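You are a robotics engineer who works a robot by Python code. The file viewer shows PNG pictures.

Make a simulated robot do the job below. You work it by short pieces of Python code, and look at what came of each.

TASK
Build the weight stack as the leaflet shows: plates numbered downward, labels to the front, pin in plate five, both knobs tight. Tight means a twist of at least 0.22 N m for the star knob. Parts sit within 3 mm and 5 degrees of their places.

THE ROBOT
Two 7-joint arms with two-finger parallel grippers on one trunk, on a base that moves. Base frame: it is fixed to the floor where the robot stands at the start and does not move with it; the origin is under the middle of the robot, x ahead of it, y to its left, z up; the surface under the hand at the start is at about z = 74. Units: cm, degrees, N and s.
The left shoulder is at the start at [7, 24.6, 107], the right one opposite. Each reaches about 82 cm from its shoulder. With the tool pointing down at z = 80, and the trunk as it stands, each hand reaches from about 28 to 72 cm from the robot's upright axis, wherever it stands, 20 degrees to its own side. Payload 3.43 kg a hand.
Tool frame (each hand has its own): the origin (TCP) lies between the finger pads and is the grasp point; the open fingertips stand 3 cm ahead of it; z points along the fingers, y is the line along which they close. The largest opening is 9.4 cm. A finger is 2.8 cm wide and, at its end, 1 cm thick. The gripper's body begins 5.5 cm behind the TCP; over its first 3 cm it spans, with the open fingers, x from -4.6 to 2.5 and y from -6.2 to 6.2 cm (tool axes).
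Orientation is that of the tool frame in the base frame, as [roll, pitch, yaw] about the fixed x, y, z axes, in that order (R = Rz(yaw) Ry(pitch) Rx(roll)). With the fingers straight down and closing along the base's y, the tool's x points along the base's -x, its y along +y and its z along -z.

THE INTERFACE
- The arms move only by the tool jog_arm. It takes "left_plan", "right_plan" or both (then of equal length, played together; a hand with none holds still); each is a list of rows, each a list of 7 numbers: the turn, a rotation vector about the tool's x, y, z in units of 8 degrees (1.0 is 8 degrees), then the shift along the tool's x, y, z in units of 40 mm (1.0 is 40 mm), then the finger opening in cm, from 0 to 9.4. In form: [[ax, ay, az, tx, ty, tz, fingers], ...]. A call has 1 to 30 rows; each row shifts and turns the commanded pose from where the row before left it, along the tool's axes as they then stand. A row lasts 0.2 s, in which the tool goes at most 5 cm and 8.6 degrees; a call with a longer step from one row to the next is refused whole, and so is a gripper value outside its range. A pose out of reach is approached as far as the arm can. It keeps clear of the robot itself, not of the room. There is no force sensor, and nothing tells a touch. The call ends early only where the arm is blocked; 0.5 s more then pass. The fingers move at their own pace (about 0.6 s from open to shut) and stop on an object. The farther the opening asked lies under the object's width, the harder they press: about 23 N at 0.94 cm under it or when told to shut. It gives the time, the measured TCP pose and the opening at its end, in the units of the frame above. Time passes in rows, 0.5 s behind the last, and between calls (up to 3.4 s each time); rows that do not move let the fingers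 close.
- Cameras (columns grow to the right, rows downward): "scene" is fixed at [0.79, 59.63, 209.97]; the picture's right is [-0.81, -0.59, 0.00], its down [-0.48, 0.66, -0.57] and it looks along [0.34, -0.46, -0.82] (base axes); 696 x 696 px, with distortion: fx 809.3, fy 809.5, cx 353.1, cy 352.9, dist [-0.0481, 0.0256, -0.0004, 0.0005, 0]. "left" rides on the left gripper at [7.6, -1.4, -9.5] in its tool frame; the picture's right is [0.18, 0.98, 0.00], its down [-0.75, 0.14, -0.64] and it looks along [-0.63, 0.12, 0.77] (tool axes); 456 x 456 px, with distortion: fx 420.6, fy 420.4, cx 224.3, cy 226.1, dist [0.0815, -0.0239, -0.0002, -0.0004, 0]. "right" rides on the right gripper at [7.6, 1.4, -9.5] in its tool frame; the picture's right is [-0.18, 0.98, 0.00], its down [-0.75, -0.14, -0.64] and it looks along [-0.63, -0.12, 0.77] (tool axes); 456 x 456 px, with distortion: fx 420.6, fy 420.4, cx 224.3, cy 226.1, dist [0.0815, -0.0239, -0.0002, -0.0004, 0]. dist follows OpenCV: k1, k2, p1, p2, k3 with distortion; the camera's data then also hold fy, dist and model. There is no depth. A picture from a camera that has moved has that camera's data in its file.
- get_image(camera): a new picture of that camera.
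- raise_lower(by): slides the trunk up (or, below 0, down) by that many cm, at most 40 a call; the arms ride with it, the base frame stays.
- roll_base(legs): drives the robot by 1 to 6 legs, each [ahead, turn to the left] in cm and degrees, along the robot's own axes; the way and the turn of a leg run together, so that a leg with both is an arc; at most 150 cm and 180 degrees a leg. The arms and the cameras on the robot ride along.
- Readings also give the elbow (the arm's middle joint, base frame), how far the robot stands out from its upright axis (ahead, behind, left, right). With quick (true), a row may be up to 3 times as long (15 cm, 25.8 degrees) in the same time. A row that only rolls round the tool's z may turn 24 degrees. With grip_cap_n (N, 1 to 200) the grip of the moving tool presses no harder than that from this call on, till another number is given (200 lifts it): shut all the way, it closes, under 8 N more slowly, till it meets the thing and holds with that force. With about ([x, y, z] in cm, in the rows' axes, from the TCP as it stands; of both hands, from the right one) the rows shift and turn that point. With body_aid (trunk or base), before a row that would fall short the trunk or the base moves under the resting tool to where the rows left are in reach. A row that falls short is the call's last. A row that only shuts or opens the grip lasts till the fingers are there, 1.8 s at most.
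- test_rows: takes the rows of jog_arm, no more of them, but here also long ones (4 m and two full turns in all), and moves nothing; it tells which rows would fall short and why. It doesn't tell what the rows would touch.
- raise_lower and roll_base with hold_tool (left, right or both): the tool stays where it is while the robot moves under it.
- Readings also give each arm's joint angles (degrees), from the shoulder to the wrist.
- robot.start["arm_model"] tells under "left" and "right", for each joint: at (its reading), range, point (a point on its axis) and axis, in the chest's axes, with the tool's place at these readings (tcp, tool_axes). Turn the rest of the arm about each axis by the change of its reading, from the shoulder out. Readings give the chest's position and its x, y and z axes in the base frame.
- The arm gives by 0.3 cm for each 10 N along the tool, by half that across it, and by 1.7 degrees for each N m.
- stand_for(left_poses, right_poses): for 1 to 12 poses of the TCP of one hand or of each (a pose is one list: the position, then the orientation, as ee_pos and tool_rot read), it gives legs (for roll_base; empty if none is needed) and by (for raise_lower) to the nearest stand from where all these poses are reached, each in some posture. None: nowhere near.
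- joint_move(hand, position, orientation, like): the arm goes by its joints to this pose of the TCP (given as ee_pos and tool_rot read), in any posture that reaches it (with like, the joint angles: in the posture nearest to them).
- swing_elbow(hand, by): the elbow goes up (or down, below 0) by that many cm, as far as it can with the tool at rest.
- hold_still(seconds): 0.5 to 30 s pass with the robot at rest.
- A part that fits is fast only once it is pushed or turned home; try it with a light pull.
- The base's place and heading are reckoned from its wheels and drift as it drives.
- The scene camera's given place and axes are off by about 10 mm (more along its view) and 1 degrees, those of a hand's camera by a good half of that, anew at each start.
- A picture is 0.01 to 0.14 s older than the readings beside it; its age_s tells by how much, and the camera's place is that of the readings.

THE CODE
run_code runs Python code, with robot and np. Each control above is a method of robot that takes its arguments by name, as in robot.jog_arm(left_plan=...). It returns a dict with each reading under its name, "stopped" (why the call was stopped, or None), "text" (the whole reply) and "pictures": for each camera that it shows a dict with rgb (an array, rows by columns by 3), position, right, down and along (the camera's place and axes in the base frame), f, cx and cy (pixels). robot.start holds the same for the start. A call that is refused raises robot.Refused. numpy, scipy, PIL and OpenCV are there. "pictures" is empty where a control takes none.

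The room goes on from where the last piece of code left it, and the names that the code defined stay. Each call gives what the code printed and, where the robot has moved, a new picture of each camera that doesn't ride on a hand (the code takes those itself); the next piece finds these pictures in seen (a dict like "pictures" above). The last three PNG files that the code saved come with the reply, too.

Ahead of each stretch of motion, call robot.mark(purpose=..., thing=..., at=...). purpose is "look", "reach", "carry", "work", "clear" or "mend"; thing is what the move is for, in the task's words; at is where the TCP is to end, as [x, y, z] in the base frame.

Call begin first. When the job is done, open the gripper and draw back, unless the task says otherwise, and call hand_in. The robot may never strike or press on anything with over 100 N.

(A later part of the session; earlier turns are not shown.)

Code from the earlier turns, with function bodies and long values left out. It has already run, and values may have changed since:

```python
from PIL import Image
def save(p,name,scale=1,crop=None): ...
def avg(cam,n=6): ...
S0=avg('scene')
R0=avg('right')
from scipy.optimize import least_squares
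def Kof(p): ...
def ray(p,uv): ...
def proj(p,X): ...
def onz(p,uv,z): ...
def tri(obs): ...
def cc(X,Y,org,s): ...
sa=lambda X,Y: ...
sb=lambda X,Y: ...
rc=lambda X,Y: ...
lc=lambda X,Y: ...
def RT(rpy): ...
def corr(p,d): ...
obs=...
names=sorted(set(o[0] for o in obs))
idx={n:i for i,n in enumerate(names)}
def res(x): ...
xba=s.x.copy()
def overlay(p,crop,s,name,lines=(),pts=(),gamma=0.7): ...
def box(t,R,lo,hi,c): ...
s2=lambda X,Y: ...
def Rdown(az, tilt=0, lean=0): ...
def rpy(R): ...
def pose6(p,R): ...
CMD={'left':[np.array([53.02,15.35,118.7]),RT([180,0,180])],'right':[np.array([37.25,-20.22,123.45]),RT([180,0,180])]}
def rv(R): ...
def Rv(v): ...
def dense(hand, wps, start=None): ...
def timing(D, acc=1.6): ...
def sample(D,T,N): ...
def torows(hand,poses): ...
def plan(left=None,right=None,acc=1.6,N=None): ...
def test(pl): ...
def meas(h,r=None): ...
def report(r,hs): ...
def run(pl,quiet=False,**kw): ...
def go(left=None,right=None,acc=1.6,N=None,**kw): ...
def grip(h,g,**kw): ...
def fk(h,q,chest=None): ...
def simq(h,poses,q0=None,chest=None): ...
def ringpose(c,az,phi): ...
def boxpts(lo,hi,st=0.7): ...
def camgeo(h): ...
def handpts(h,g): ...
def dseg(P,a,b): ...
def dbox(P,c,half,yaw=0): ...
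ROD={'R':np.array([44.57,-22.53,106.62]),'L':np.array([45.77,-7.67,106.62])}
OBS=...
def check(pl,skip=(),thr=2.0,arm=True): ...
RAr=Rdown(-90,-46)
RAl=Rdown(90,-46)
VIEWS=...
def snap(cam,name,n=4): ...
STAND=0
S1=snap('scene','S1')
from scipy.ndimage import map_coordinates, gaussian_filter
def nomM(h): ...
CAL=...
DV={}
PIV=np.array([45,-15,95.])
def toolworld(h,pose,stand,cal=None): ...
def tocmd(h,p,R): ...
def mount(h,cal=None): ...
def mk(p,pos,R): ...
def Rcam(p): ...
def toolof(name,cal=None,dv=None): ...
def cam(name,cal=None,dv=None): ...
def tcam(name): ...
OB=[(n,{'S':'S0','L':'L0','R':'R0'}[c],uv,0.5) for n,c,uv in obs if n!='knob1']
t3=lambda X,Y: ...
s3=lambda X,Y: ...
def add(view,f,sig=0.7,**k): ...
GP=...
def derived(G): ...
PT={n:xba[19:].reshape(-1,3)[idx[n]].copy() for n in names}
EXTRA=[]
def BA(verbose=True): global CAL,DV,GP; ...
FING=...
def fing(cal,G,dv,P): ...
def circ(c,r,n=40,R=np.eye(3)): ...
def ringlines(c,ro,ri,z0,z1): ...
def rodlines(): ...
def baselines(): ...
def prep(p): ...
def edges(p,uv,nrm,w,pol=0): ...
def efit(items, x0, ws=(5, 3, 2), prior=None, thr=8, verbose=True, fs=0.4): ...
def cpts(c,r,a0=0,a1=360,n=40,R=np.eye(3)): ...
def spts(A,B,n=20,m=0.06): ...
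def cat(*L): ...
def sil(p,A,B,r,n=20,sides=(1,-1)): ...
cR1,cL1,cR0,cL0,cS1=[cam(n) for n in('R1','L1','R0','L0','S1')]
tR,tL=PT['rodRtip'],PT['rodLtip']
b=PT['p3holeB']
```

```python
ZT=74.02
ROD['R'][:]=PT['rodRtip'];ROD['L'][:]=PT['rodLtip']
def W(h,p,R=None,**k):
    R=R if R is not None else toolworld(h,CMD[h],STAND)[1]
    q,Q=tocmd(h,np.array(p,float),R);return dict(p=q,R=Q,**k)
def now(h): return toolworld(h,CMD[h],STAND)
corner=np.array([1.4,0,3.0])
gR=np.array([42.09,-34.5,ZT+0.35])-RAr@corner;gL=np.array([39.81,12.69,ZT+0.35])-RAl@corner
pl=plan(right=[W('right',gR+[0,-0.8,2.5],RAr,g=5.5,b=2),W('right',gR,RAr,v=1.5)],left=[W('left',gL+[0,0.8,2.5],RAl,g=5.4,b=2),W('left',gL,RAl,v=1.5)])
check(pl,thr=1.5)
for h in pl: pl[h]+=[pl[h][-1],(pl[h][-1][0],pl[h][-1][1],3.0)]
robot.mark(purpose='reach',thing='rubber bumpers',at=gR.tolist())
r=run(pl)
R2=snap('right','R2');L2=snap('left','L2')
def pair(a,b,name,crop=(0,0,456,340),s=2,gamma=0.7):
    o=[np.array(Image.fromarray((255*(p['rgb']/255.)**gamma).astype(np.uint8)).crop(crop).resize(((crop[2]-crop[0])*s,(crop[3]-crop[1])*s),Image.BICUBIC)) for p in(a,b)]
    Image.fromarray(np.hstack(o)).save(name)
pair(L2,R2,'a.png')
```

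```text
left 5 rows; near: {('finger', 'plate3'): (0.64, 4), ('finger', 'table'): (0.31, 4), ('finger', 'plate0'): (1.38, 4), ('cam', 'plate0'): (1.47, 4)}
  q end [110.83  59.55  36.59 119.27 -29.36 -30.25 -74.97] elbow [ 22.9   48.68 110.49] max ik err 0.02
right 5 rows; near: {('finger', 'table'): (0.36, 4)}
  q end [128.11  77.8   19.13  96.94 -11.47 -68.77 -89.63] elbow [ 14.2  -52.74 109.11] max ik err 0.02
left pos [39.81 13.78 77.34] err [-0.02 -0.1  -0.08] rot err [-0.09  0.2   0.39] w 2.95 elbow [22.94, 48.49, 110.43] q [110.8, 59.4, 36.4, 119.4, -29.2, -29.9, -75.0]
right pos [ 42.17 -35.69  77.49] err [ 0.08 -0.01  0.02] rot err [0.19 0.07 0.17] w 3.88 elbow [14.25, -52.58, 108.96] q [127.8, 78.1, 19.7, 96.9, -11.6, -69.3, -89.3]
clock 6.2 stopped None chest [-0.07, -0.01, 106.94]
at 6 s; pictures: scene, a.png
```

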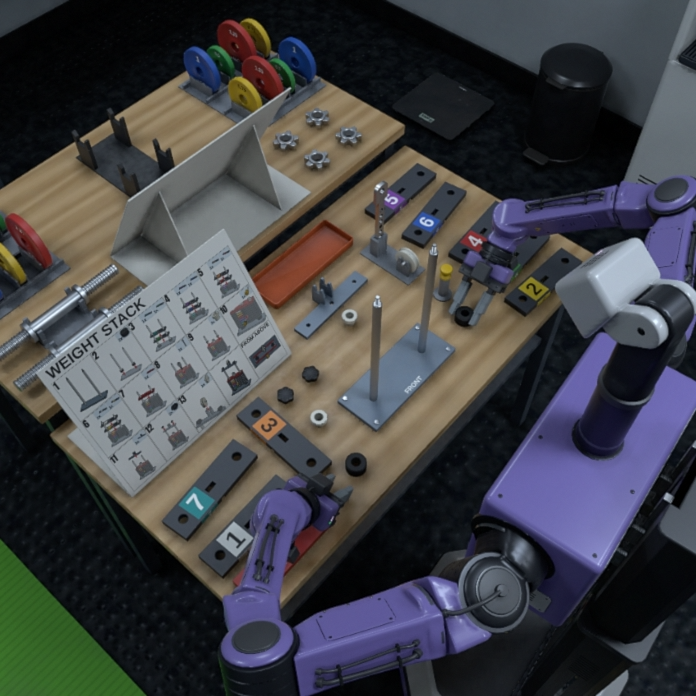

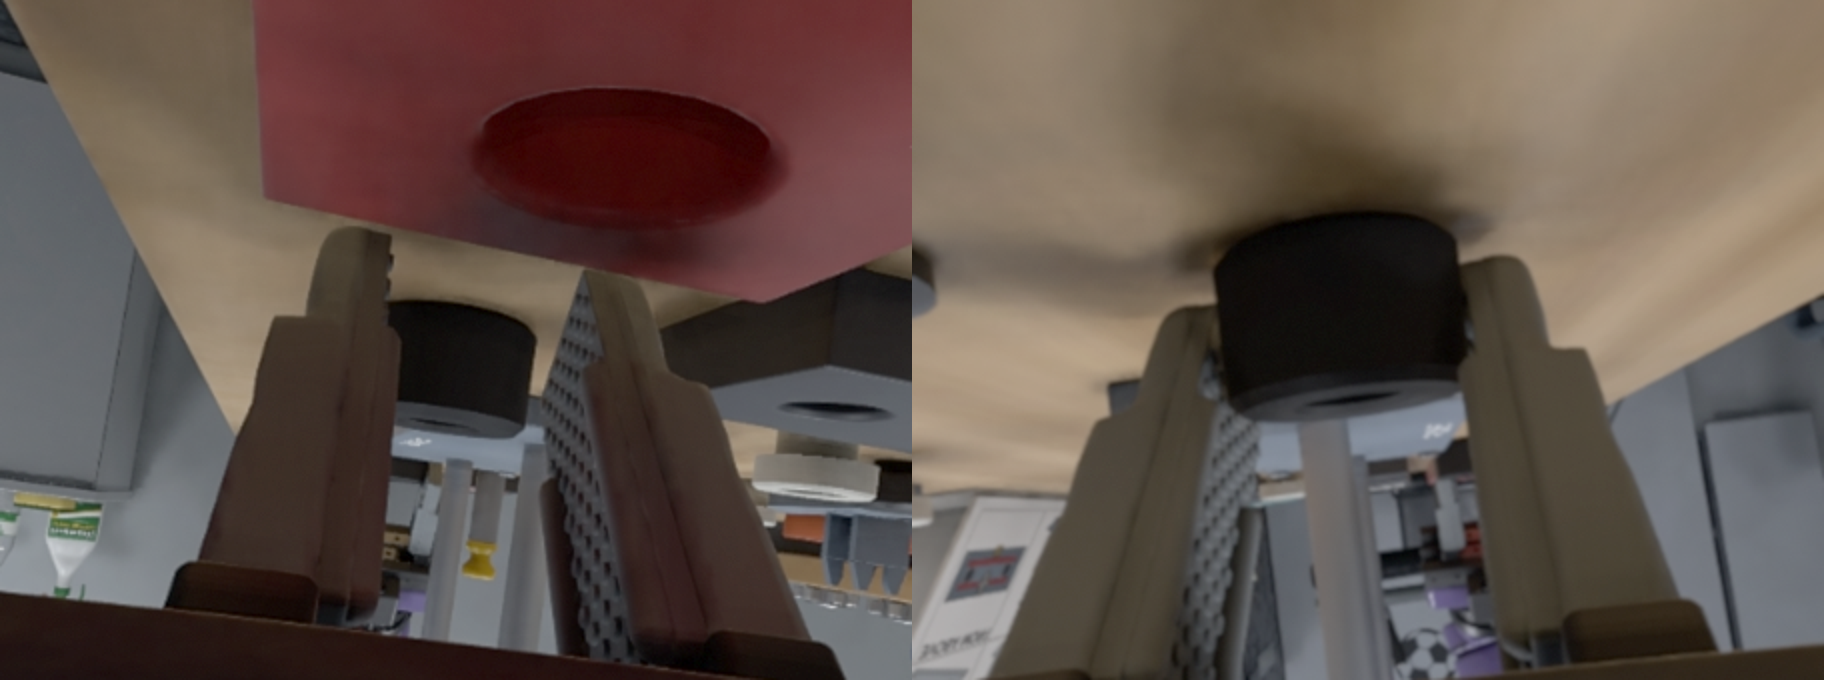

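```python
S2=snap('scene','S2');cS2=cam('S2');cR2=cam('R2');cL2=cam('L2')
print(onz(cS2,(356,461),76.4))
def ringitem(c,z0=ZT,hole=True):
    def f(x):
        v=c['position']-np.array([x[0],x[1],0]);a=np.degrees(np.arctan2(v[1],v[0]))
        return cat(sil(c,[x[0],x[1],z0+0.3],[x[0],x[1],z0+2.1],2.0,12),cpts([x[0],x[1],z0+2.4],1.85,a+110,a+250,16),cpts([x[0],x[1],z0+0.1],1.95,a-70,a+70,16))
    return (c,f)
b0=onz(cS2,(356,461),76.4)
xl=efit([ringitem(cS2),ringitem(cL2)],b0[:2],ws=(8,4,2))
xr=efit([ringitem(cR2)],[42.09,-34.3],ws=(12,6,3))
def hlines(h,pose,g):
    t,R=pose;return box(t,R,(-1.4,g/2,-5.5),(1.4,g/2+1,3),'cyan')+box(t,R,(-1.4,-g/2-1,-5.5),(1.4,-g/2,3),'cyan')+box(t,R,(-4.6,-2.2,-11),(-2.5,2.2,-5.5),'yellow')+box(t,R,(-2.5,-4.6,-11),(2.5,4.6,-5.5),'orange')
overlay(cR2,(60,80,330,290),4,'a.png',ringlines([*xr,0],2.0,0.85,ZT,ZT+2.4)+hlines('right',toolof('R2'),3.88)[:24],gamma=0.5)
overlay(cL2,(110,90,380,300),4,'b.png',ringlines([*xl,0],2.0,0.85,ZT,ZT+2.4)+hlines('left',toolof('L2'),2.95)[:24],gamma=0.5)
overlay(cam('S1'),(450,180,550,300),10,'c.png',hlines('right',toolof('R1'),6.0),gamma=0.5)
```

```text
[40.03  6.26 76.4 ]
efit [40.041, 6.323] n [56, 31] med 0.15
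efit [42.065, -34.523] n [52] med 0.51
at 6 s; pictures: a.png, b.png, c.png
```

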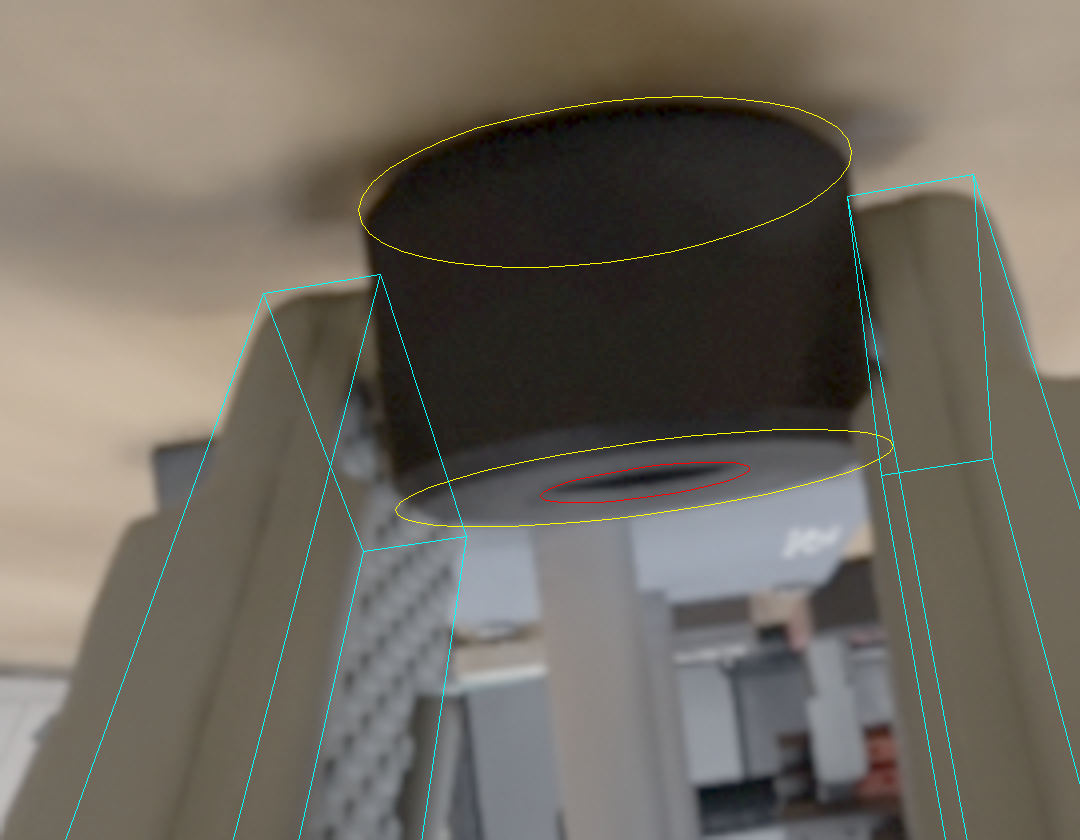

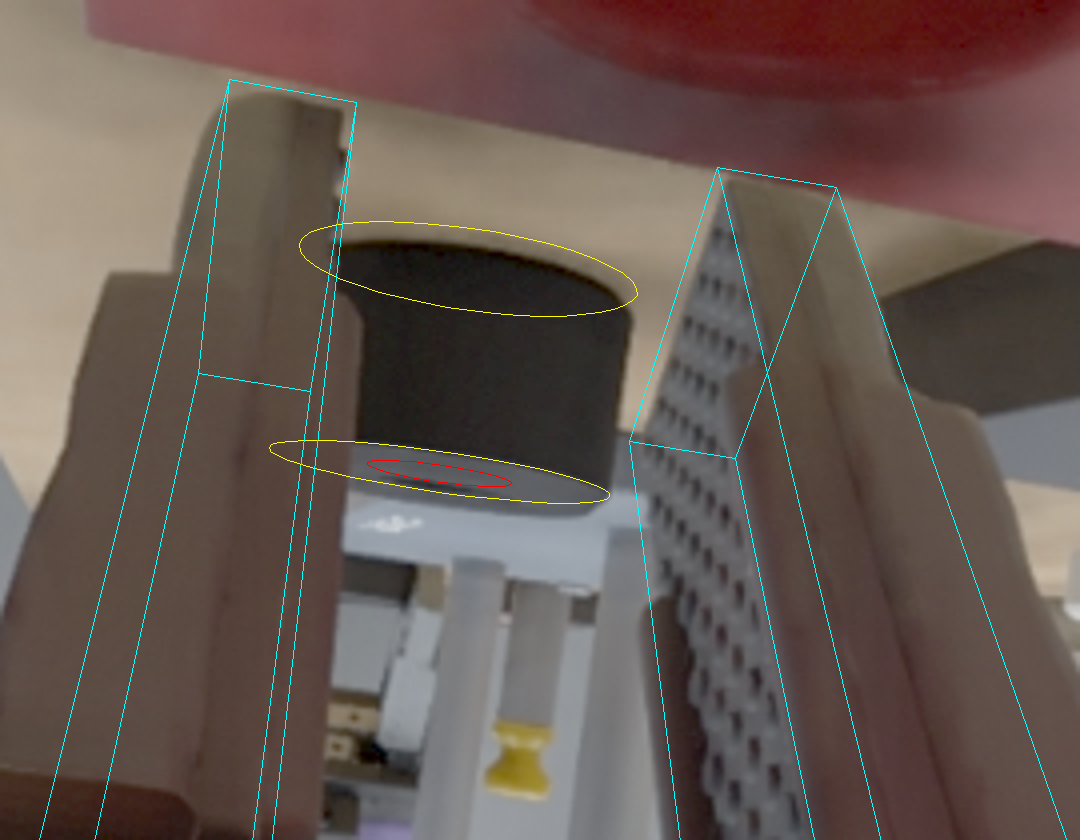

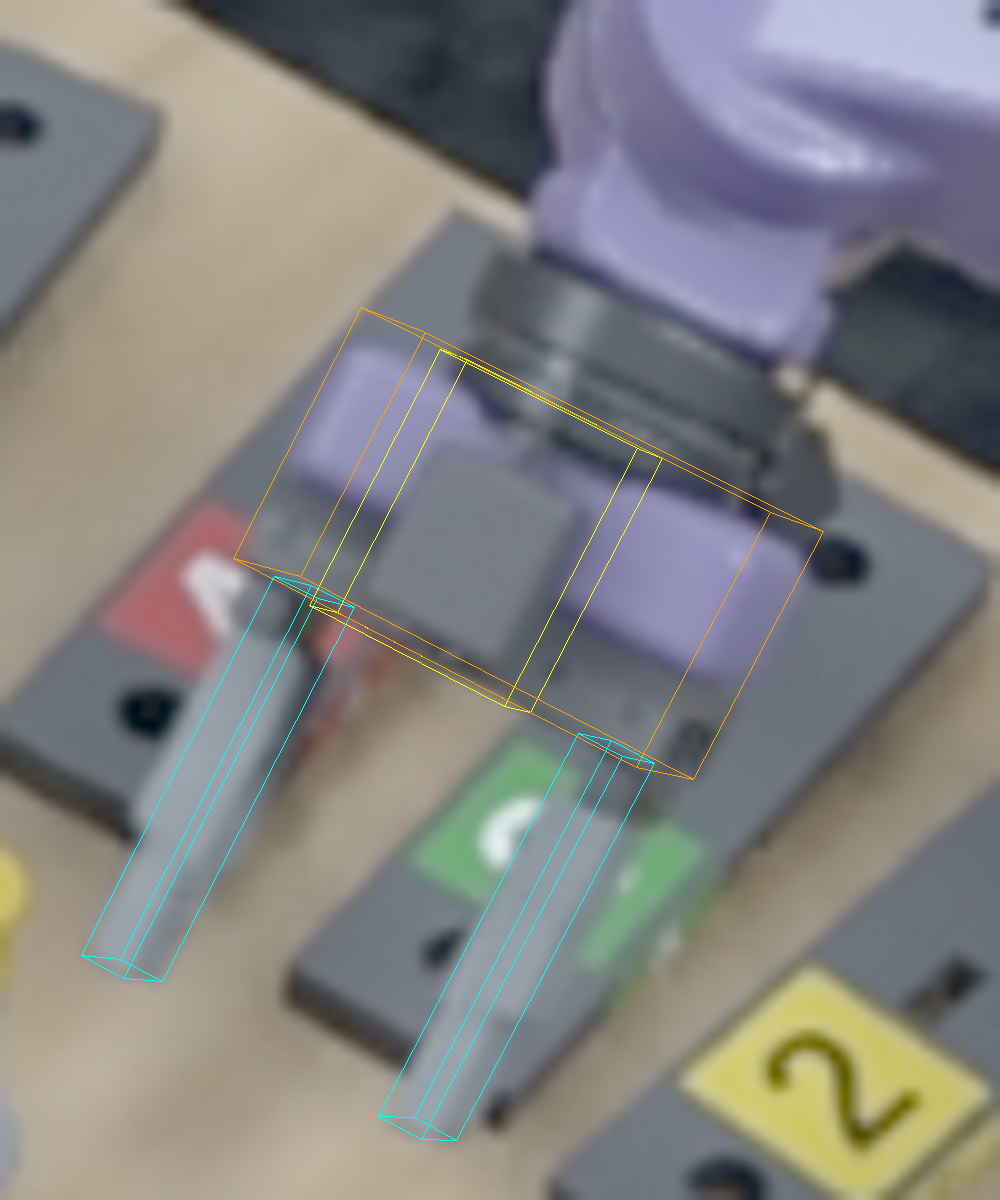

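```python
h2=lambda X,Y:cc(X,Y,(0,0),2)
add('S0',sb,0.5,redBR=(970,770),redFR=(1113,890))
add('L2',h2,1.0,redFR=(265,196),redBR=(762,301),p3holeB=(836,410),bushL=(816,488),pintop=(479,577))
add('L1',t3,1.0,pintop=(734,724))
EXTRA.append(lambda cal,G,dv,P:[(P['redBR'][2]-P['redFR'][2])/0.02])
BA();print(PT['redBR'],PT['redFR'],PT['rodRtip'],PT['rodLtip'])
cS2=cam('S2');cR2=cam('R2');cL2=cam('L2')
xl=efit([ringitem(cS2)],b0[:2],ws=(4,2));xl2=efit([ringitem(cS2),ringitem(cL2)],b0[:2],ws=(8,4,2))
xr=efit([ringitem(cR2)],[42.09,-34.3],ws=(12,6,3))
```

```text
cost 36.2 n 125
scene [-0.85  0.35 -0.1  -0.66  0.   -0.12] +- [0.31 0.41 0.34 0.14 0.11 0.11]
left [-0.38  0.08  0.23 -0.12  0.05 -0.42] +- [0.05 0.12 0.1  0.12 0.13 0.13]
right [ 0.15 -0.28 -0.04  0.18 -0.01  0.03] +- [0.04 0.12 0.11 0.11 0.12 0.11]
wleft [-0.02 -0.02  0.01  0.01 -0.    0.01] +- [0.06 0.06 0.05 0.06 0.07 0.07]
wright [ 0.01  0.01 -0.01 -0.01  0.    0.  ] +- [0.04 0.04 0.04 0.05 0.05 0.05]
st1 [0. 0. 0.] +- [1.5 1.5 1.5]
st2 [-0. -0. -0.] +- [1.5 1.5 1.5]
{'zt': (74.07, 0.11), 'bx': (45.23, 0.05), 'by': (-14.77, 0.06), 'byaw': (-4.87, 0.13), 'bl': (12.36, 0.05), 'bw': (4.9, 0.02), 'bz': (75.01, 0.11), 'sl': (11.21, 0.05), 'sw': (4.0, 0.02), 'sz': (75.34, 0.11), 'rh': (7.46, 0.04), 'rz': (106.63, 0.17), 'pz': (75.64, 0.11), 'fx': (1.3, 0.11), 'fd': (0.11, 0.04), 'fz': (3.01, 0.09)}
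dv {'L0': array([-0.  ,  0.  ,  0.01,  0.01,  0.01, -0.  ]), 'L1': array([ 0.01, -0.03,  0.05, -0.05, -0.05, -0.03]), 'L2': array([-0.02,  0.01, -0.05,  0.03,  0.03,  0.02]), 'R0': array([-0.  ,  0.02, -0.  , -0.01,  0.02, -0.02]), 'R1': array([ 0.01, -0.01, -0.  ,  0.01, -0.  ,  0.02])}
big [('R1', 'bushL', array([0.67, 1.65])), ('L1', 'baseFLb', array([ 0.91, -0.17])), ('L1', 'pintop', array([-0.99, -0.12])), ('S1', 'baseFL', array([0.43, 1.03]))]
[42.48 16.57 75.65] [36.84 17.07 75.65] [ 44.6  -22.2  106.63] [ 45.87  -7.33 106.63]
efit [40.11, 6.295] n [56] med 0.07
efit [40.013, 6.335] n [56, 34] med 0.34
efit [42.07, -34.469] n [51] med 0.45
at 6 s; pictures: none, as the robot has not moved
```

```python
ZT=74.05
RAl2=Rdown(90,-48)
gL=np.array([40.0,6.32-0.6,ZT+0.35])-RAl2@corner
p0=now('left')[0]
pl=plan(left=[W('left',p0+[-0.1,-1.2,1.0],RAl,g=5.2,b=1,v=1.5),W('left',gL+[-0.1,2.5,1.0],RAl2,b=1.5,v=2),W('left',gL,RAl2,v=1.5)],right=[W('right',now('right')[0]+[0,0,2],v=1)])
check(pl,thr=1.5)
for g in (5.2,4.6,4.2,3.8,3.4,3.4):
    pl['left'].append((*pl['left'][-1][:2],g));pl['right'].append(pl['right'][-1])
print([round(x[2],2) for x in pl['left']])
robot.mark(purpose='mend',thing='left rubber bumper',at=gL.tolist())
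r=run(pl)
R3=snap('right','R3');L3=snap('left','L3');pair(L3,R3,'a.png')
```

```text
left 6 rows; near: {('finger', 'table'): (0.33, 5), ('finger', 'plate3'): (0.23, 3), ('cam', 'plate0'): (1.05, 5)}
  q end [105.42  48.2   42.31 118.29 -28.37 -20.24 -73.6 ] elbow [ 27.54  44.87 110.37] max ik err 0.01
right 6 rows; near: {('finger', 'table'): (0.48, 0)}
  q end [133.75  81.02  18.31  98.68 -14.67 -72.4  -83.69] elbow [ 12.78 -53.09 108.68] max ik err 0.01
[np.float64(3.87), np.float64(5.18), np.float64(5.2), np.float64(5.2), np.float64(5.2), np.float64(5.2), 5.2, 4.6, 4.2, 3.8, 3.4, 3.4]
left pos [40.08  7.13 77.43] err [ 0.06  0.1  -0.  ] rot err [ 0.01 -0.07 -0.02] w 3.94 elbow [27.82, 44.95, 110.76] q [105.5, 48.4, 42.2, 118.4, -28.3, -20.3, -73.8]
right pos [ 42.13 -35.91  79.61] err [ 0.04 -0.23  0.14] rot err [0.19 0.07 0.17] w 3.86 elbow [12.78, -53.26, 108.49] q [134.0, 81.1, 18.2, 98.5, -14.5, -72.9, -83.6]
clock 9.2 stopped None chest [-0.07, -0.02, 106.94]
at 9 s; pictures: scene, a.png
```

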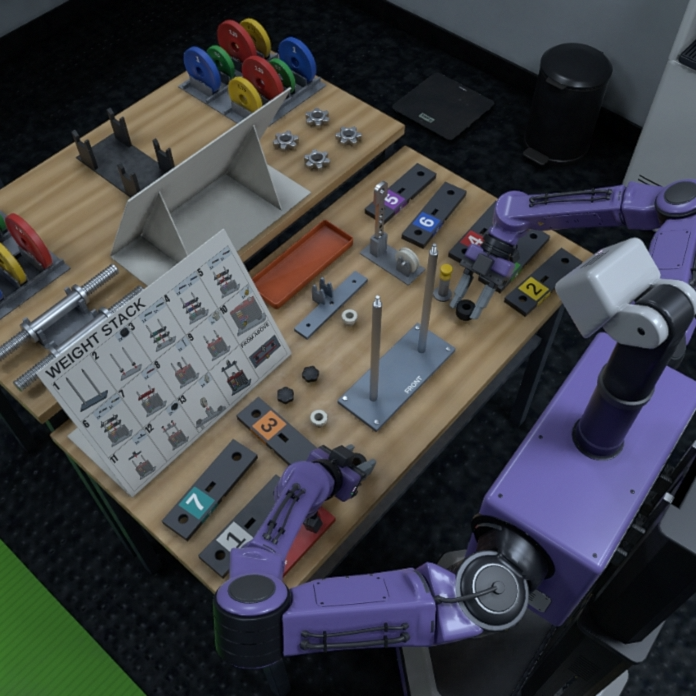

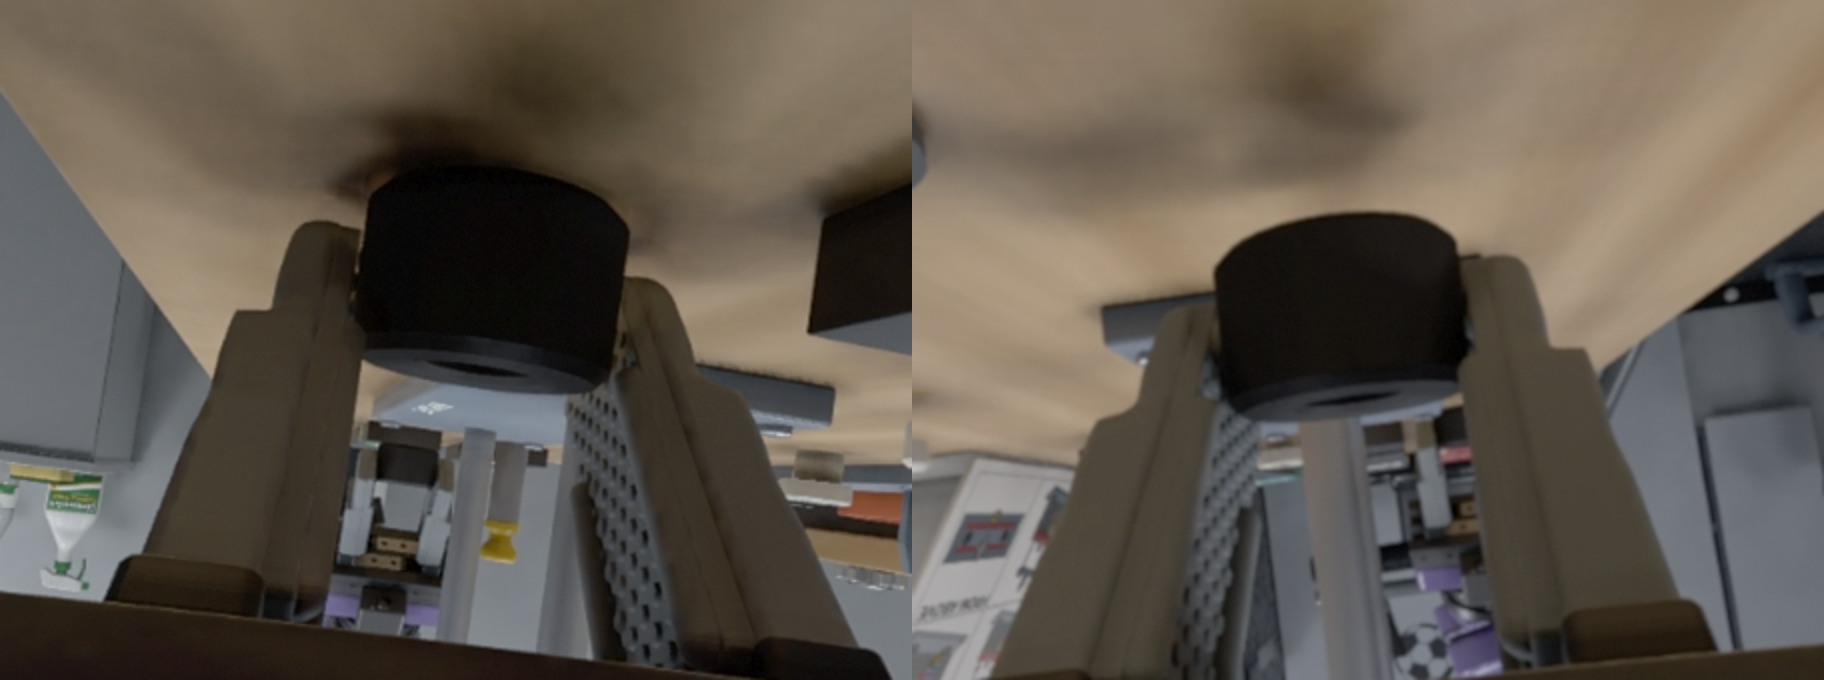

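```python
def ringfit(view,c0,draw=None):
    c=cam(view)
    def f(x):
        Q=Rv([np.radians(x[3]),0,0]);C=np.array(x[:3]);v=Q.T@(c['position']-C);a=np.degrees(np.arctan2(v[1],v[0]));z=Q[:,2]
        return cat(sil(c,C-0.9*z,C+0.1*z,1.98,12),cpts(C+1.2*z,1.8,a+110,a+250,20,Q),cpts(C-1.2*z,1.8,a-60,a+60,20,Q),cpts(C+1.2*z,0.87,0,360,20,Q))
    x=efit([(c,f)],[*c0,0],ws=(10,5,3),prior=lambda x:[x[3]/1.0])
    if draw: overlay(c,(120,60,340,230),4,draw,pts=[(X,'red') for X in f(x)[0]],gamma=0.5)
    return x
xr=ringfit('R3',[42.07,-34.5,77.25],'a.png');xl=ringfit('L3',[40.0,6.32,75.25],'b.png')
HELD={}
for h,v,x in (('right','R3',xr),('left','L3',xl)):
    p,R=toolof(v);HELD[h]=R.T@(x[:3]-p);print(h,HELD[h])
```

```text
efit [42.057, -34.608, 77.247, 0.451] n [76] med 0.24
efit [39.997, 6.301, 75.26, -1.494] n [64] med 0.19
right [0.85 0.03 2.32]
left [ 1.15 -0.    1.99]
at 9 s; pictures: a.png, b.png
```

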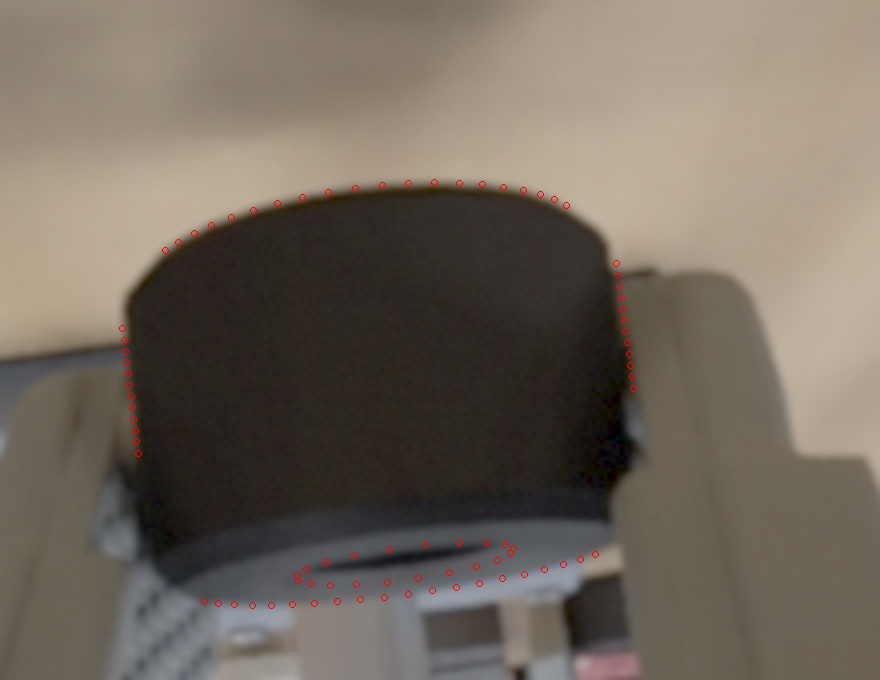

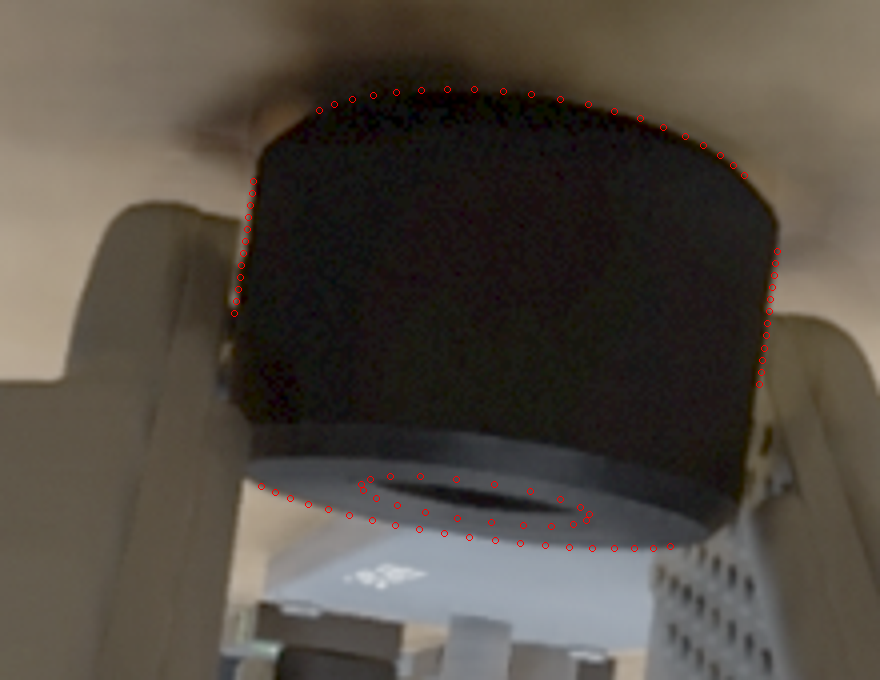

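```python
HELD['right']=np.array([0.80,0.0,2.37])
ROD['R'][:]=PT['rodRtip'];ROD['L'][:]=PT['rodLtip']
topR=ROD['R']+[0,0,2.0]-RAr@HELD['right'];topL=ROD['L']+[0,0,2.0]-RAl2@HELD['left']
pl=plan(right=[W('right',now('right')[0]+[0,0,8],b=4),W('right',topR+[-1,-7,2.0],b=5),W('right',topR,v=2.5)],
        left=[W('left',now('left')[0]+[0,0,8],b=4),W('left',topL+[-2,7,2.0],b=5),W('left',topL,v=2.5)])
check(pl,thr=1.5,skip=('table',))
for h in pl:
    print(min(min(OBS[k]((p+R@HELD[h]+circ([0,0,-1.2],2.0))).min() for k in('rodR','rodL')) for p,R,g in pl[h]))
test(pl)
robot.mark(purpose='carry',thing='rubber bumpers',at=topR.tolist())
r=run(pl)
R4=snap('right','R4');L4=snap('left','L4');S4=snap('scene','S4')
def tiplines():
    o=[]
    for k in 'RL':
        t=PT['rod%stip'%k];o+=[(circ(t-[0,0,z],0.8),'cyan') for z in (2.2,4)]+[(circ(t-[0,0,z],0.4),'cyan') for z in (0,1.6)]
    return o
for h,v,n in (('right','R4','a.png'),('left','L4','b.png')):
    p,R=toolof(v);c=p+R@HELD[h];overlay(cam(v),(120,0,340,230),5,n,tiplines()+ringlines(c,1.85,0.85,c[2]-1.2,c[2]+1.2),gamma=0.6)
```

```text
left 13 rows; near: {}
  q end [139.03  24.71  59.43  97.66   1.73 -51.25 -36.92] elbow [ 26.    34.4  126.63] max ik err 0.01
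right 13 rows; near: {}
  q end [157.59  65.86  38.42 104.17   2.62 -89.98 -37.91] elbow [ 14.22 -50.31 118.56] max ik err 0.01
1.2284036512757142
1.2821045119960692
13 rows: every row is in reach
left pos [ 45.91  -6.73 110.81] err [ 0.02 -0.13  0.01] rot err [ 0.01 -0.07  0.08] w 3.94 elbow [26.15, 34.3, 126.4] q [138.5, 24.7, 60.2, 97.5, 0.9, -51.3, -36.2]
right pos [ 44.76 -23.13 110.93] err [0.17 0.23 0.07] rot err [0.19 0.07 0.17] w 3.86 elbow [14.94, -50.65, 117.1] q [149.7, 68.4, 48.5, 103.8, -0.4, -92.0, -33.7]
clock 12.4 stopped None chest [-0.03, 0.02, 106.92]
at 12 s; pictures: scene, a.png, b.png
```

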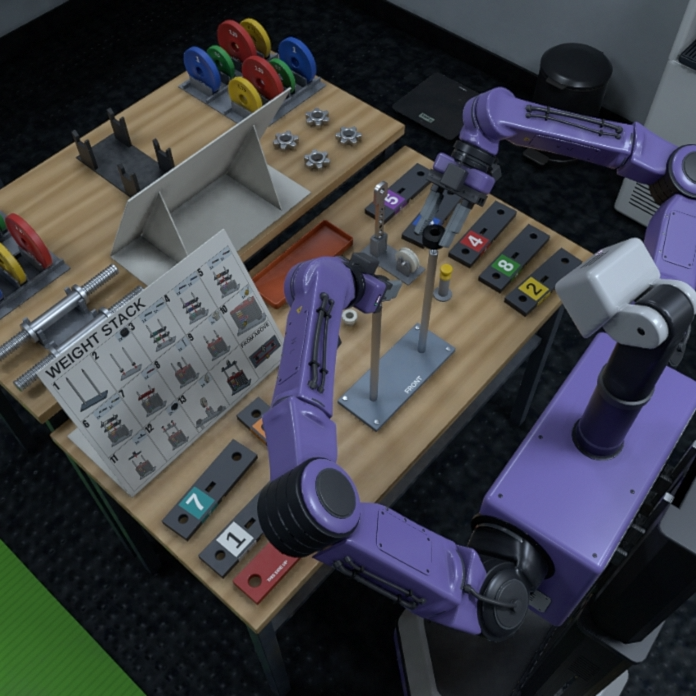

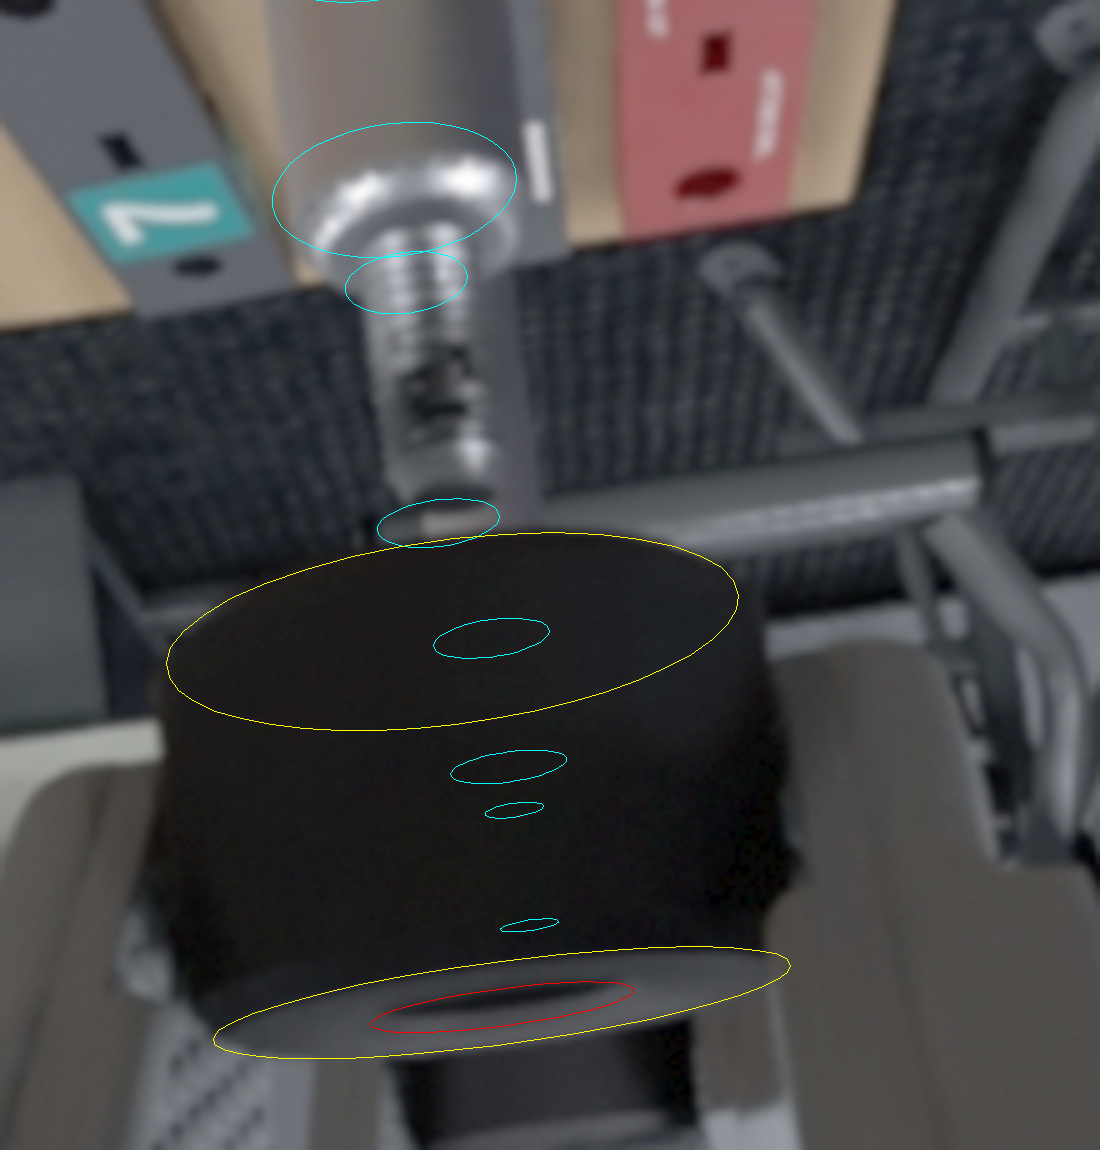

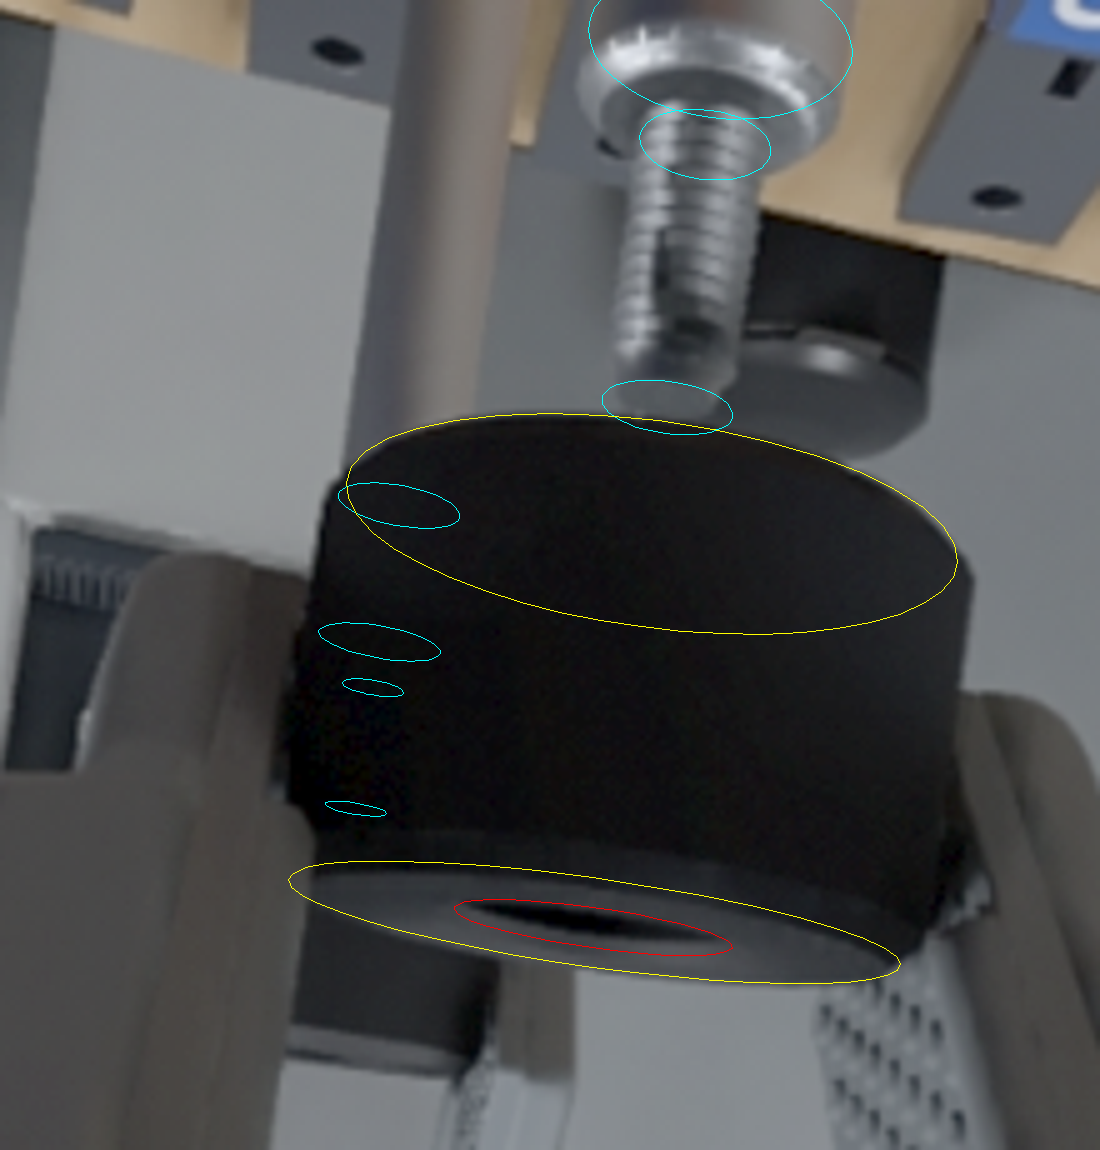

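```python
v5=lambda X,Y:cc(X,Y,(120,0),5)
add('R4',v5,0.7,rodRtip=(441,503),p7b=(197,266),redL=(706,184),p7c=(122,153),redC=(716,52))
add('L4',v5,0.7,rodLtip=(667,399),p4holeB=(337,52),p6holeB=(996,196),p6c=(1070,77))
add('S0',sa,0.4,p4holeB=(1264,372),p6c=(869,373));add('S1',s3,0.4,p6holeB=(961,127));add('S0',sb,0.4,redL=(628,1263),redC=(810,1071))
for n in('p4holeB','p6holeB','p6c','redL','redC'):
    o=[o for o in OB if o[0]==n];PT[n]=onz(cam(o[1][1]),o[1][2],75.64);print(n,PT[n],proj(cam(o[0][1]),PT[n])-o[0][2])
EXTRA[-1]=lambda cal,G,dv,P:[(P[n][2]-P['redFR'][2])/0.02 for n in('redBR','redL','redC')]
BA();print(PT['rodRtip'],PT['rodLtip'])
for h,v,k in (('right','R4','R'),('left','L4','L')):
    p,R=toolof(v);print(h,'ring',p+R@HELD[h]-PT['rod%stip'%k]);c=cam(v);t=PT['rod%stip'%k]
    efit([(c,lambda x:sil(c,[x[0],x[1],102.8],[x[0],x[1],104.4],0.79))],t[:2],ws=(5,3))
```

```text
p4holeB [ 50.86 -64.43  75.64] [56.45 18.98]
p6holeB [ 63.48 -62.92  75.64] [0.1  0.67]
p6c [ 62.93 -55.45  75.64] [-0.64 -0.01]
redL [41.01 34.15 75.64] [-0.46  2.4 ]
redC [40.42 26.7  75.64] [-0.56  2.5 ]
cost 240.5 n 143
scene [-0.83  0.52  0.06 -0.62  0.   -0.1 ] +- [0.29 0.35 0.26 0.13 0.11 0.1 ]
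left [-0.36 -0.05  0.28 -0.21  0.06 -0.41] +- [0.04 0.11 0.09 0.11 0.11 0.11]
right [ 0.14 -0.4   0.03  0.08 -0.02  0.01] +- [0.04 0.1  0.09 0.09 0.11 0.1 ]
wleft [-0.02 -0.04  0.   -0.02 -0.    0.02] +- [0.05 0.05 0.05 0.06 0.06 0.07]
wright [ 0.01  0.02  0.    0.01  0.01 -0.01] +- [0.04 0.04 0.04 0.05 0.04 0.05]
st1 [-0. -0. -0.] +- [1.5 1.5 1.5]
st2 [-0. -0.  0.] +- [1.5 1.5 1.5]
{'zt': (74.0, 0.1), 'bx': (45.22, 0.04), 'by': (-14.77, 0.06), 'byaw': (-4.87, 0.12), 'bl': (12.36, 0.05), 'bw': (4.88, 0.02), 'bz': (74.94, 0.1), 'sl': (11.21, 0.05), 'sw': (3.99, 0.02), 'sz': (75.27, 0.1), 'rh': (7.47, 0.03), 'rz': (106.48, 0.1), 'pz': (75.54, 0.1), 'fx': (1.38, 0.1), 'fd': (0.08, 0.03), 'fz': (3.04, 0.09)}
dv {'L0': array([-0.01, -0.01,  0.  , -0.02,  0.03, -0.01]), 'L1': array([ 0.01, -0.03,  0.05, -0.03, -0.05, -0.05]), 'L2': array([-0.02,  0.02, -0.05,  0.03,  0.02,  0.01]), 'L4': array([ 0.01, -0.  , -0.01, -0.03, -0.01,  0.06]), 'R0': array([-0.01,  0.02, -0.01,  0.  ,  0.06, -0.02]), 'R1': array([-0.  , -0.01, -0.02, -0.02,  0.01,  0.04]), 'R4': array([ 0.02,  0.01,  0.03,  0.07, -0.03, -0.03])}
big [('S0', 'p4holeB', array([0.59, 2.84])), ('R1', 'bushL', array([0.7, 1.3])), ('L1', 'baseFLb', array([ 0.93, -0.08])), ('L1', 'pintop', array([-1.18, -0.19])), ('S1', 'baseFL', array([0.38, 0.95])), ('L4', 'p4holeB', array([53.19, 14.93]))]
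[ 44.59 -22.22 106.48] [ 45.86  -7.33 106.48]
right ring [0.03 0.03 2.19]
efit [44.526, -22.132] n [28] med 0.15
left ring [ 0.01 -0.02  2.13]
Traceback (most recent call last):
  File "code21", line 12, in <module>
    efit([(c,lambda x:sil(c,[x[0],x[1],102.8],[x[0],x[1],104.4],0.79))],t[:2],ws=(5,3))
    ~~~~^^^^^^^^^^^^^^^^^^^^^^^^^^^^^^^^^^^^^^^^^^^^^^^^^^^^^^^^^^^^^^^^^^^^^^^^^^^^^^^
  File "code14", line 29, in efit
    s=least_squares(r,x,loss='cauchy',f_scale=max(fs,w/6));x=s.x
  File "code14", line 28, in r
    return np.concatenate(o+([np.atleast_1d(prior(x))] if prior else []))
           ~~~~~~~~~~~~~~^^^^^^^^^^^^^^^^^^^^^^^^^^^^^^^^^^^^^^^^^^^^^^^^
ValueError: need at least one array to concatenate
at 12 s; pictures: none, as the robot has not moved
```

```python
OB[:]=[(('p8holeB',)+o[1:] if (o[0]=='p4holeB' and o[1]=='L4') else o) for o in OB if not(o[0]=='p4holeB' and o[1]=='S0')]
add('S0',s2,0.5,p8holeB=(1068,472));PT['p8holeB']=onz(cam('S0'),s2(1068,472),75.6)
BA(False);print(PT['rodRtip'],PT['rodLtip'],GP)
ROD['R'][:]=PT['rodRtip'];ROD['L'][:]=PT['rodLtip']
def ringat(h,k,z,**kw):
    R={'right':RAr,'left':RAl2}[h];return W(h,np.array([*ROD[k][:2],z])-R@HELD[h],R,**kw)
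pl=plan(right=[ringat('right','R',107.4,v=1.2,b=0.5),ringat('right','R',102.0,v=0.9)],left=[ringat('left','L',107.4,v=1.2,b=0.5),ringat('left','L',102.0,v=0.9)])
check(pl,thr=2)
robot.mark(purpose='carry',thing='rubber bumpers',at=ringat('right','R',76.2)['p'].tolist())
r=run(pl)
R5=snap('right','R5');L5=snap('left','L5');pair(L5,R5,'a.png')
```

```text
[ 44.59 -22.23 106.48] [ 45.86  -7.34 106.48] {'zt': np.float64(74.00901252519182), 'bx': np.float64(45.22572214518454), 'by': np.float64(-14.785141458065542), 'byaw': np.float64(-4.856729464945682), 'bl': np.float64(12.361539852075067), 'bw': np.float64(4.8845377676201025), 'bz': np.float64(74.94974379693767), 'sl': np.float64(11.213659815139758), 'sw': np.float64(3.993880439664987), 'sz': np.float64(75.28200989718235), 'rh': np.float64(7.471198241617174), 'rz': np.float64(106.48445995889077), 'pz': np.float64(75.54547813877309), 'fx': np.float64(1.3711583278399626), 'fd': np.float64(0.08422295987091712), 'fz': np.float64(3.033043000441415)}
left 8 rows; near: {('finger', 'rodL'): (0.9, 7)}
  q end [133.49  25.31  57.32 102.84  -4.13 -41.91 -42.33] elbow [ 27.82  34.78 124.52] max ik err 0.01
right 8 rows; near: {('finger', 'rodR'): (0.71, 2)}
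  q end [145.37  73.35  45.21 109.6   -8.84 -84.68 -40.04] elbow [ 14.53 -51.74 114.23] max ik err 0.02
left pos [ 45.92  -6.59 104.11] err [ 0.04  0.01 -0.07] rot err [-0.01 -0.07  0.09] w 3.94 elbow [27.74, 34.66, 124.72] q [133.5, 25.2, 57.4, 102.7, -3.9, -42.0, -42.4]
right pos [ 44.55 -23.37 104.5 ] err [-0.04  0.02  0.27] rot err [ 0.2  -0.06  0.13] w 3.86 elbow [14.58, -51.71, 114.33] q [146.0, 73.3, 44.8, 109.6, -8.5, -84.8, -40.1]
clock 14.6 stopped None chest [-0.02, 0.07, 106.93]
at 15 s; pictures: scene, a.png
```

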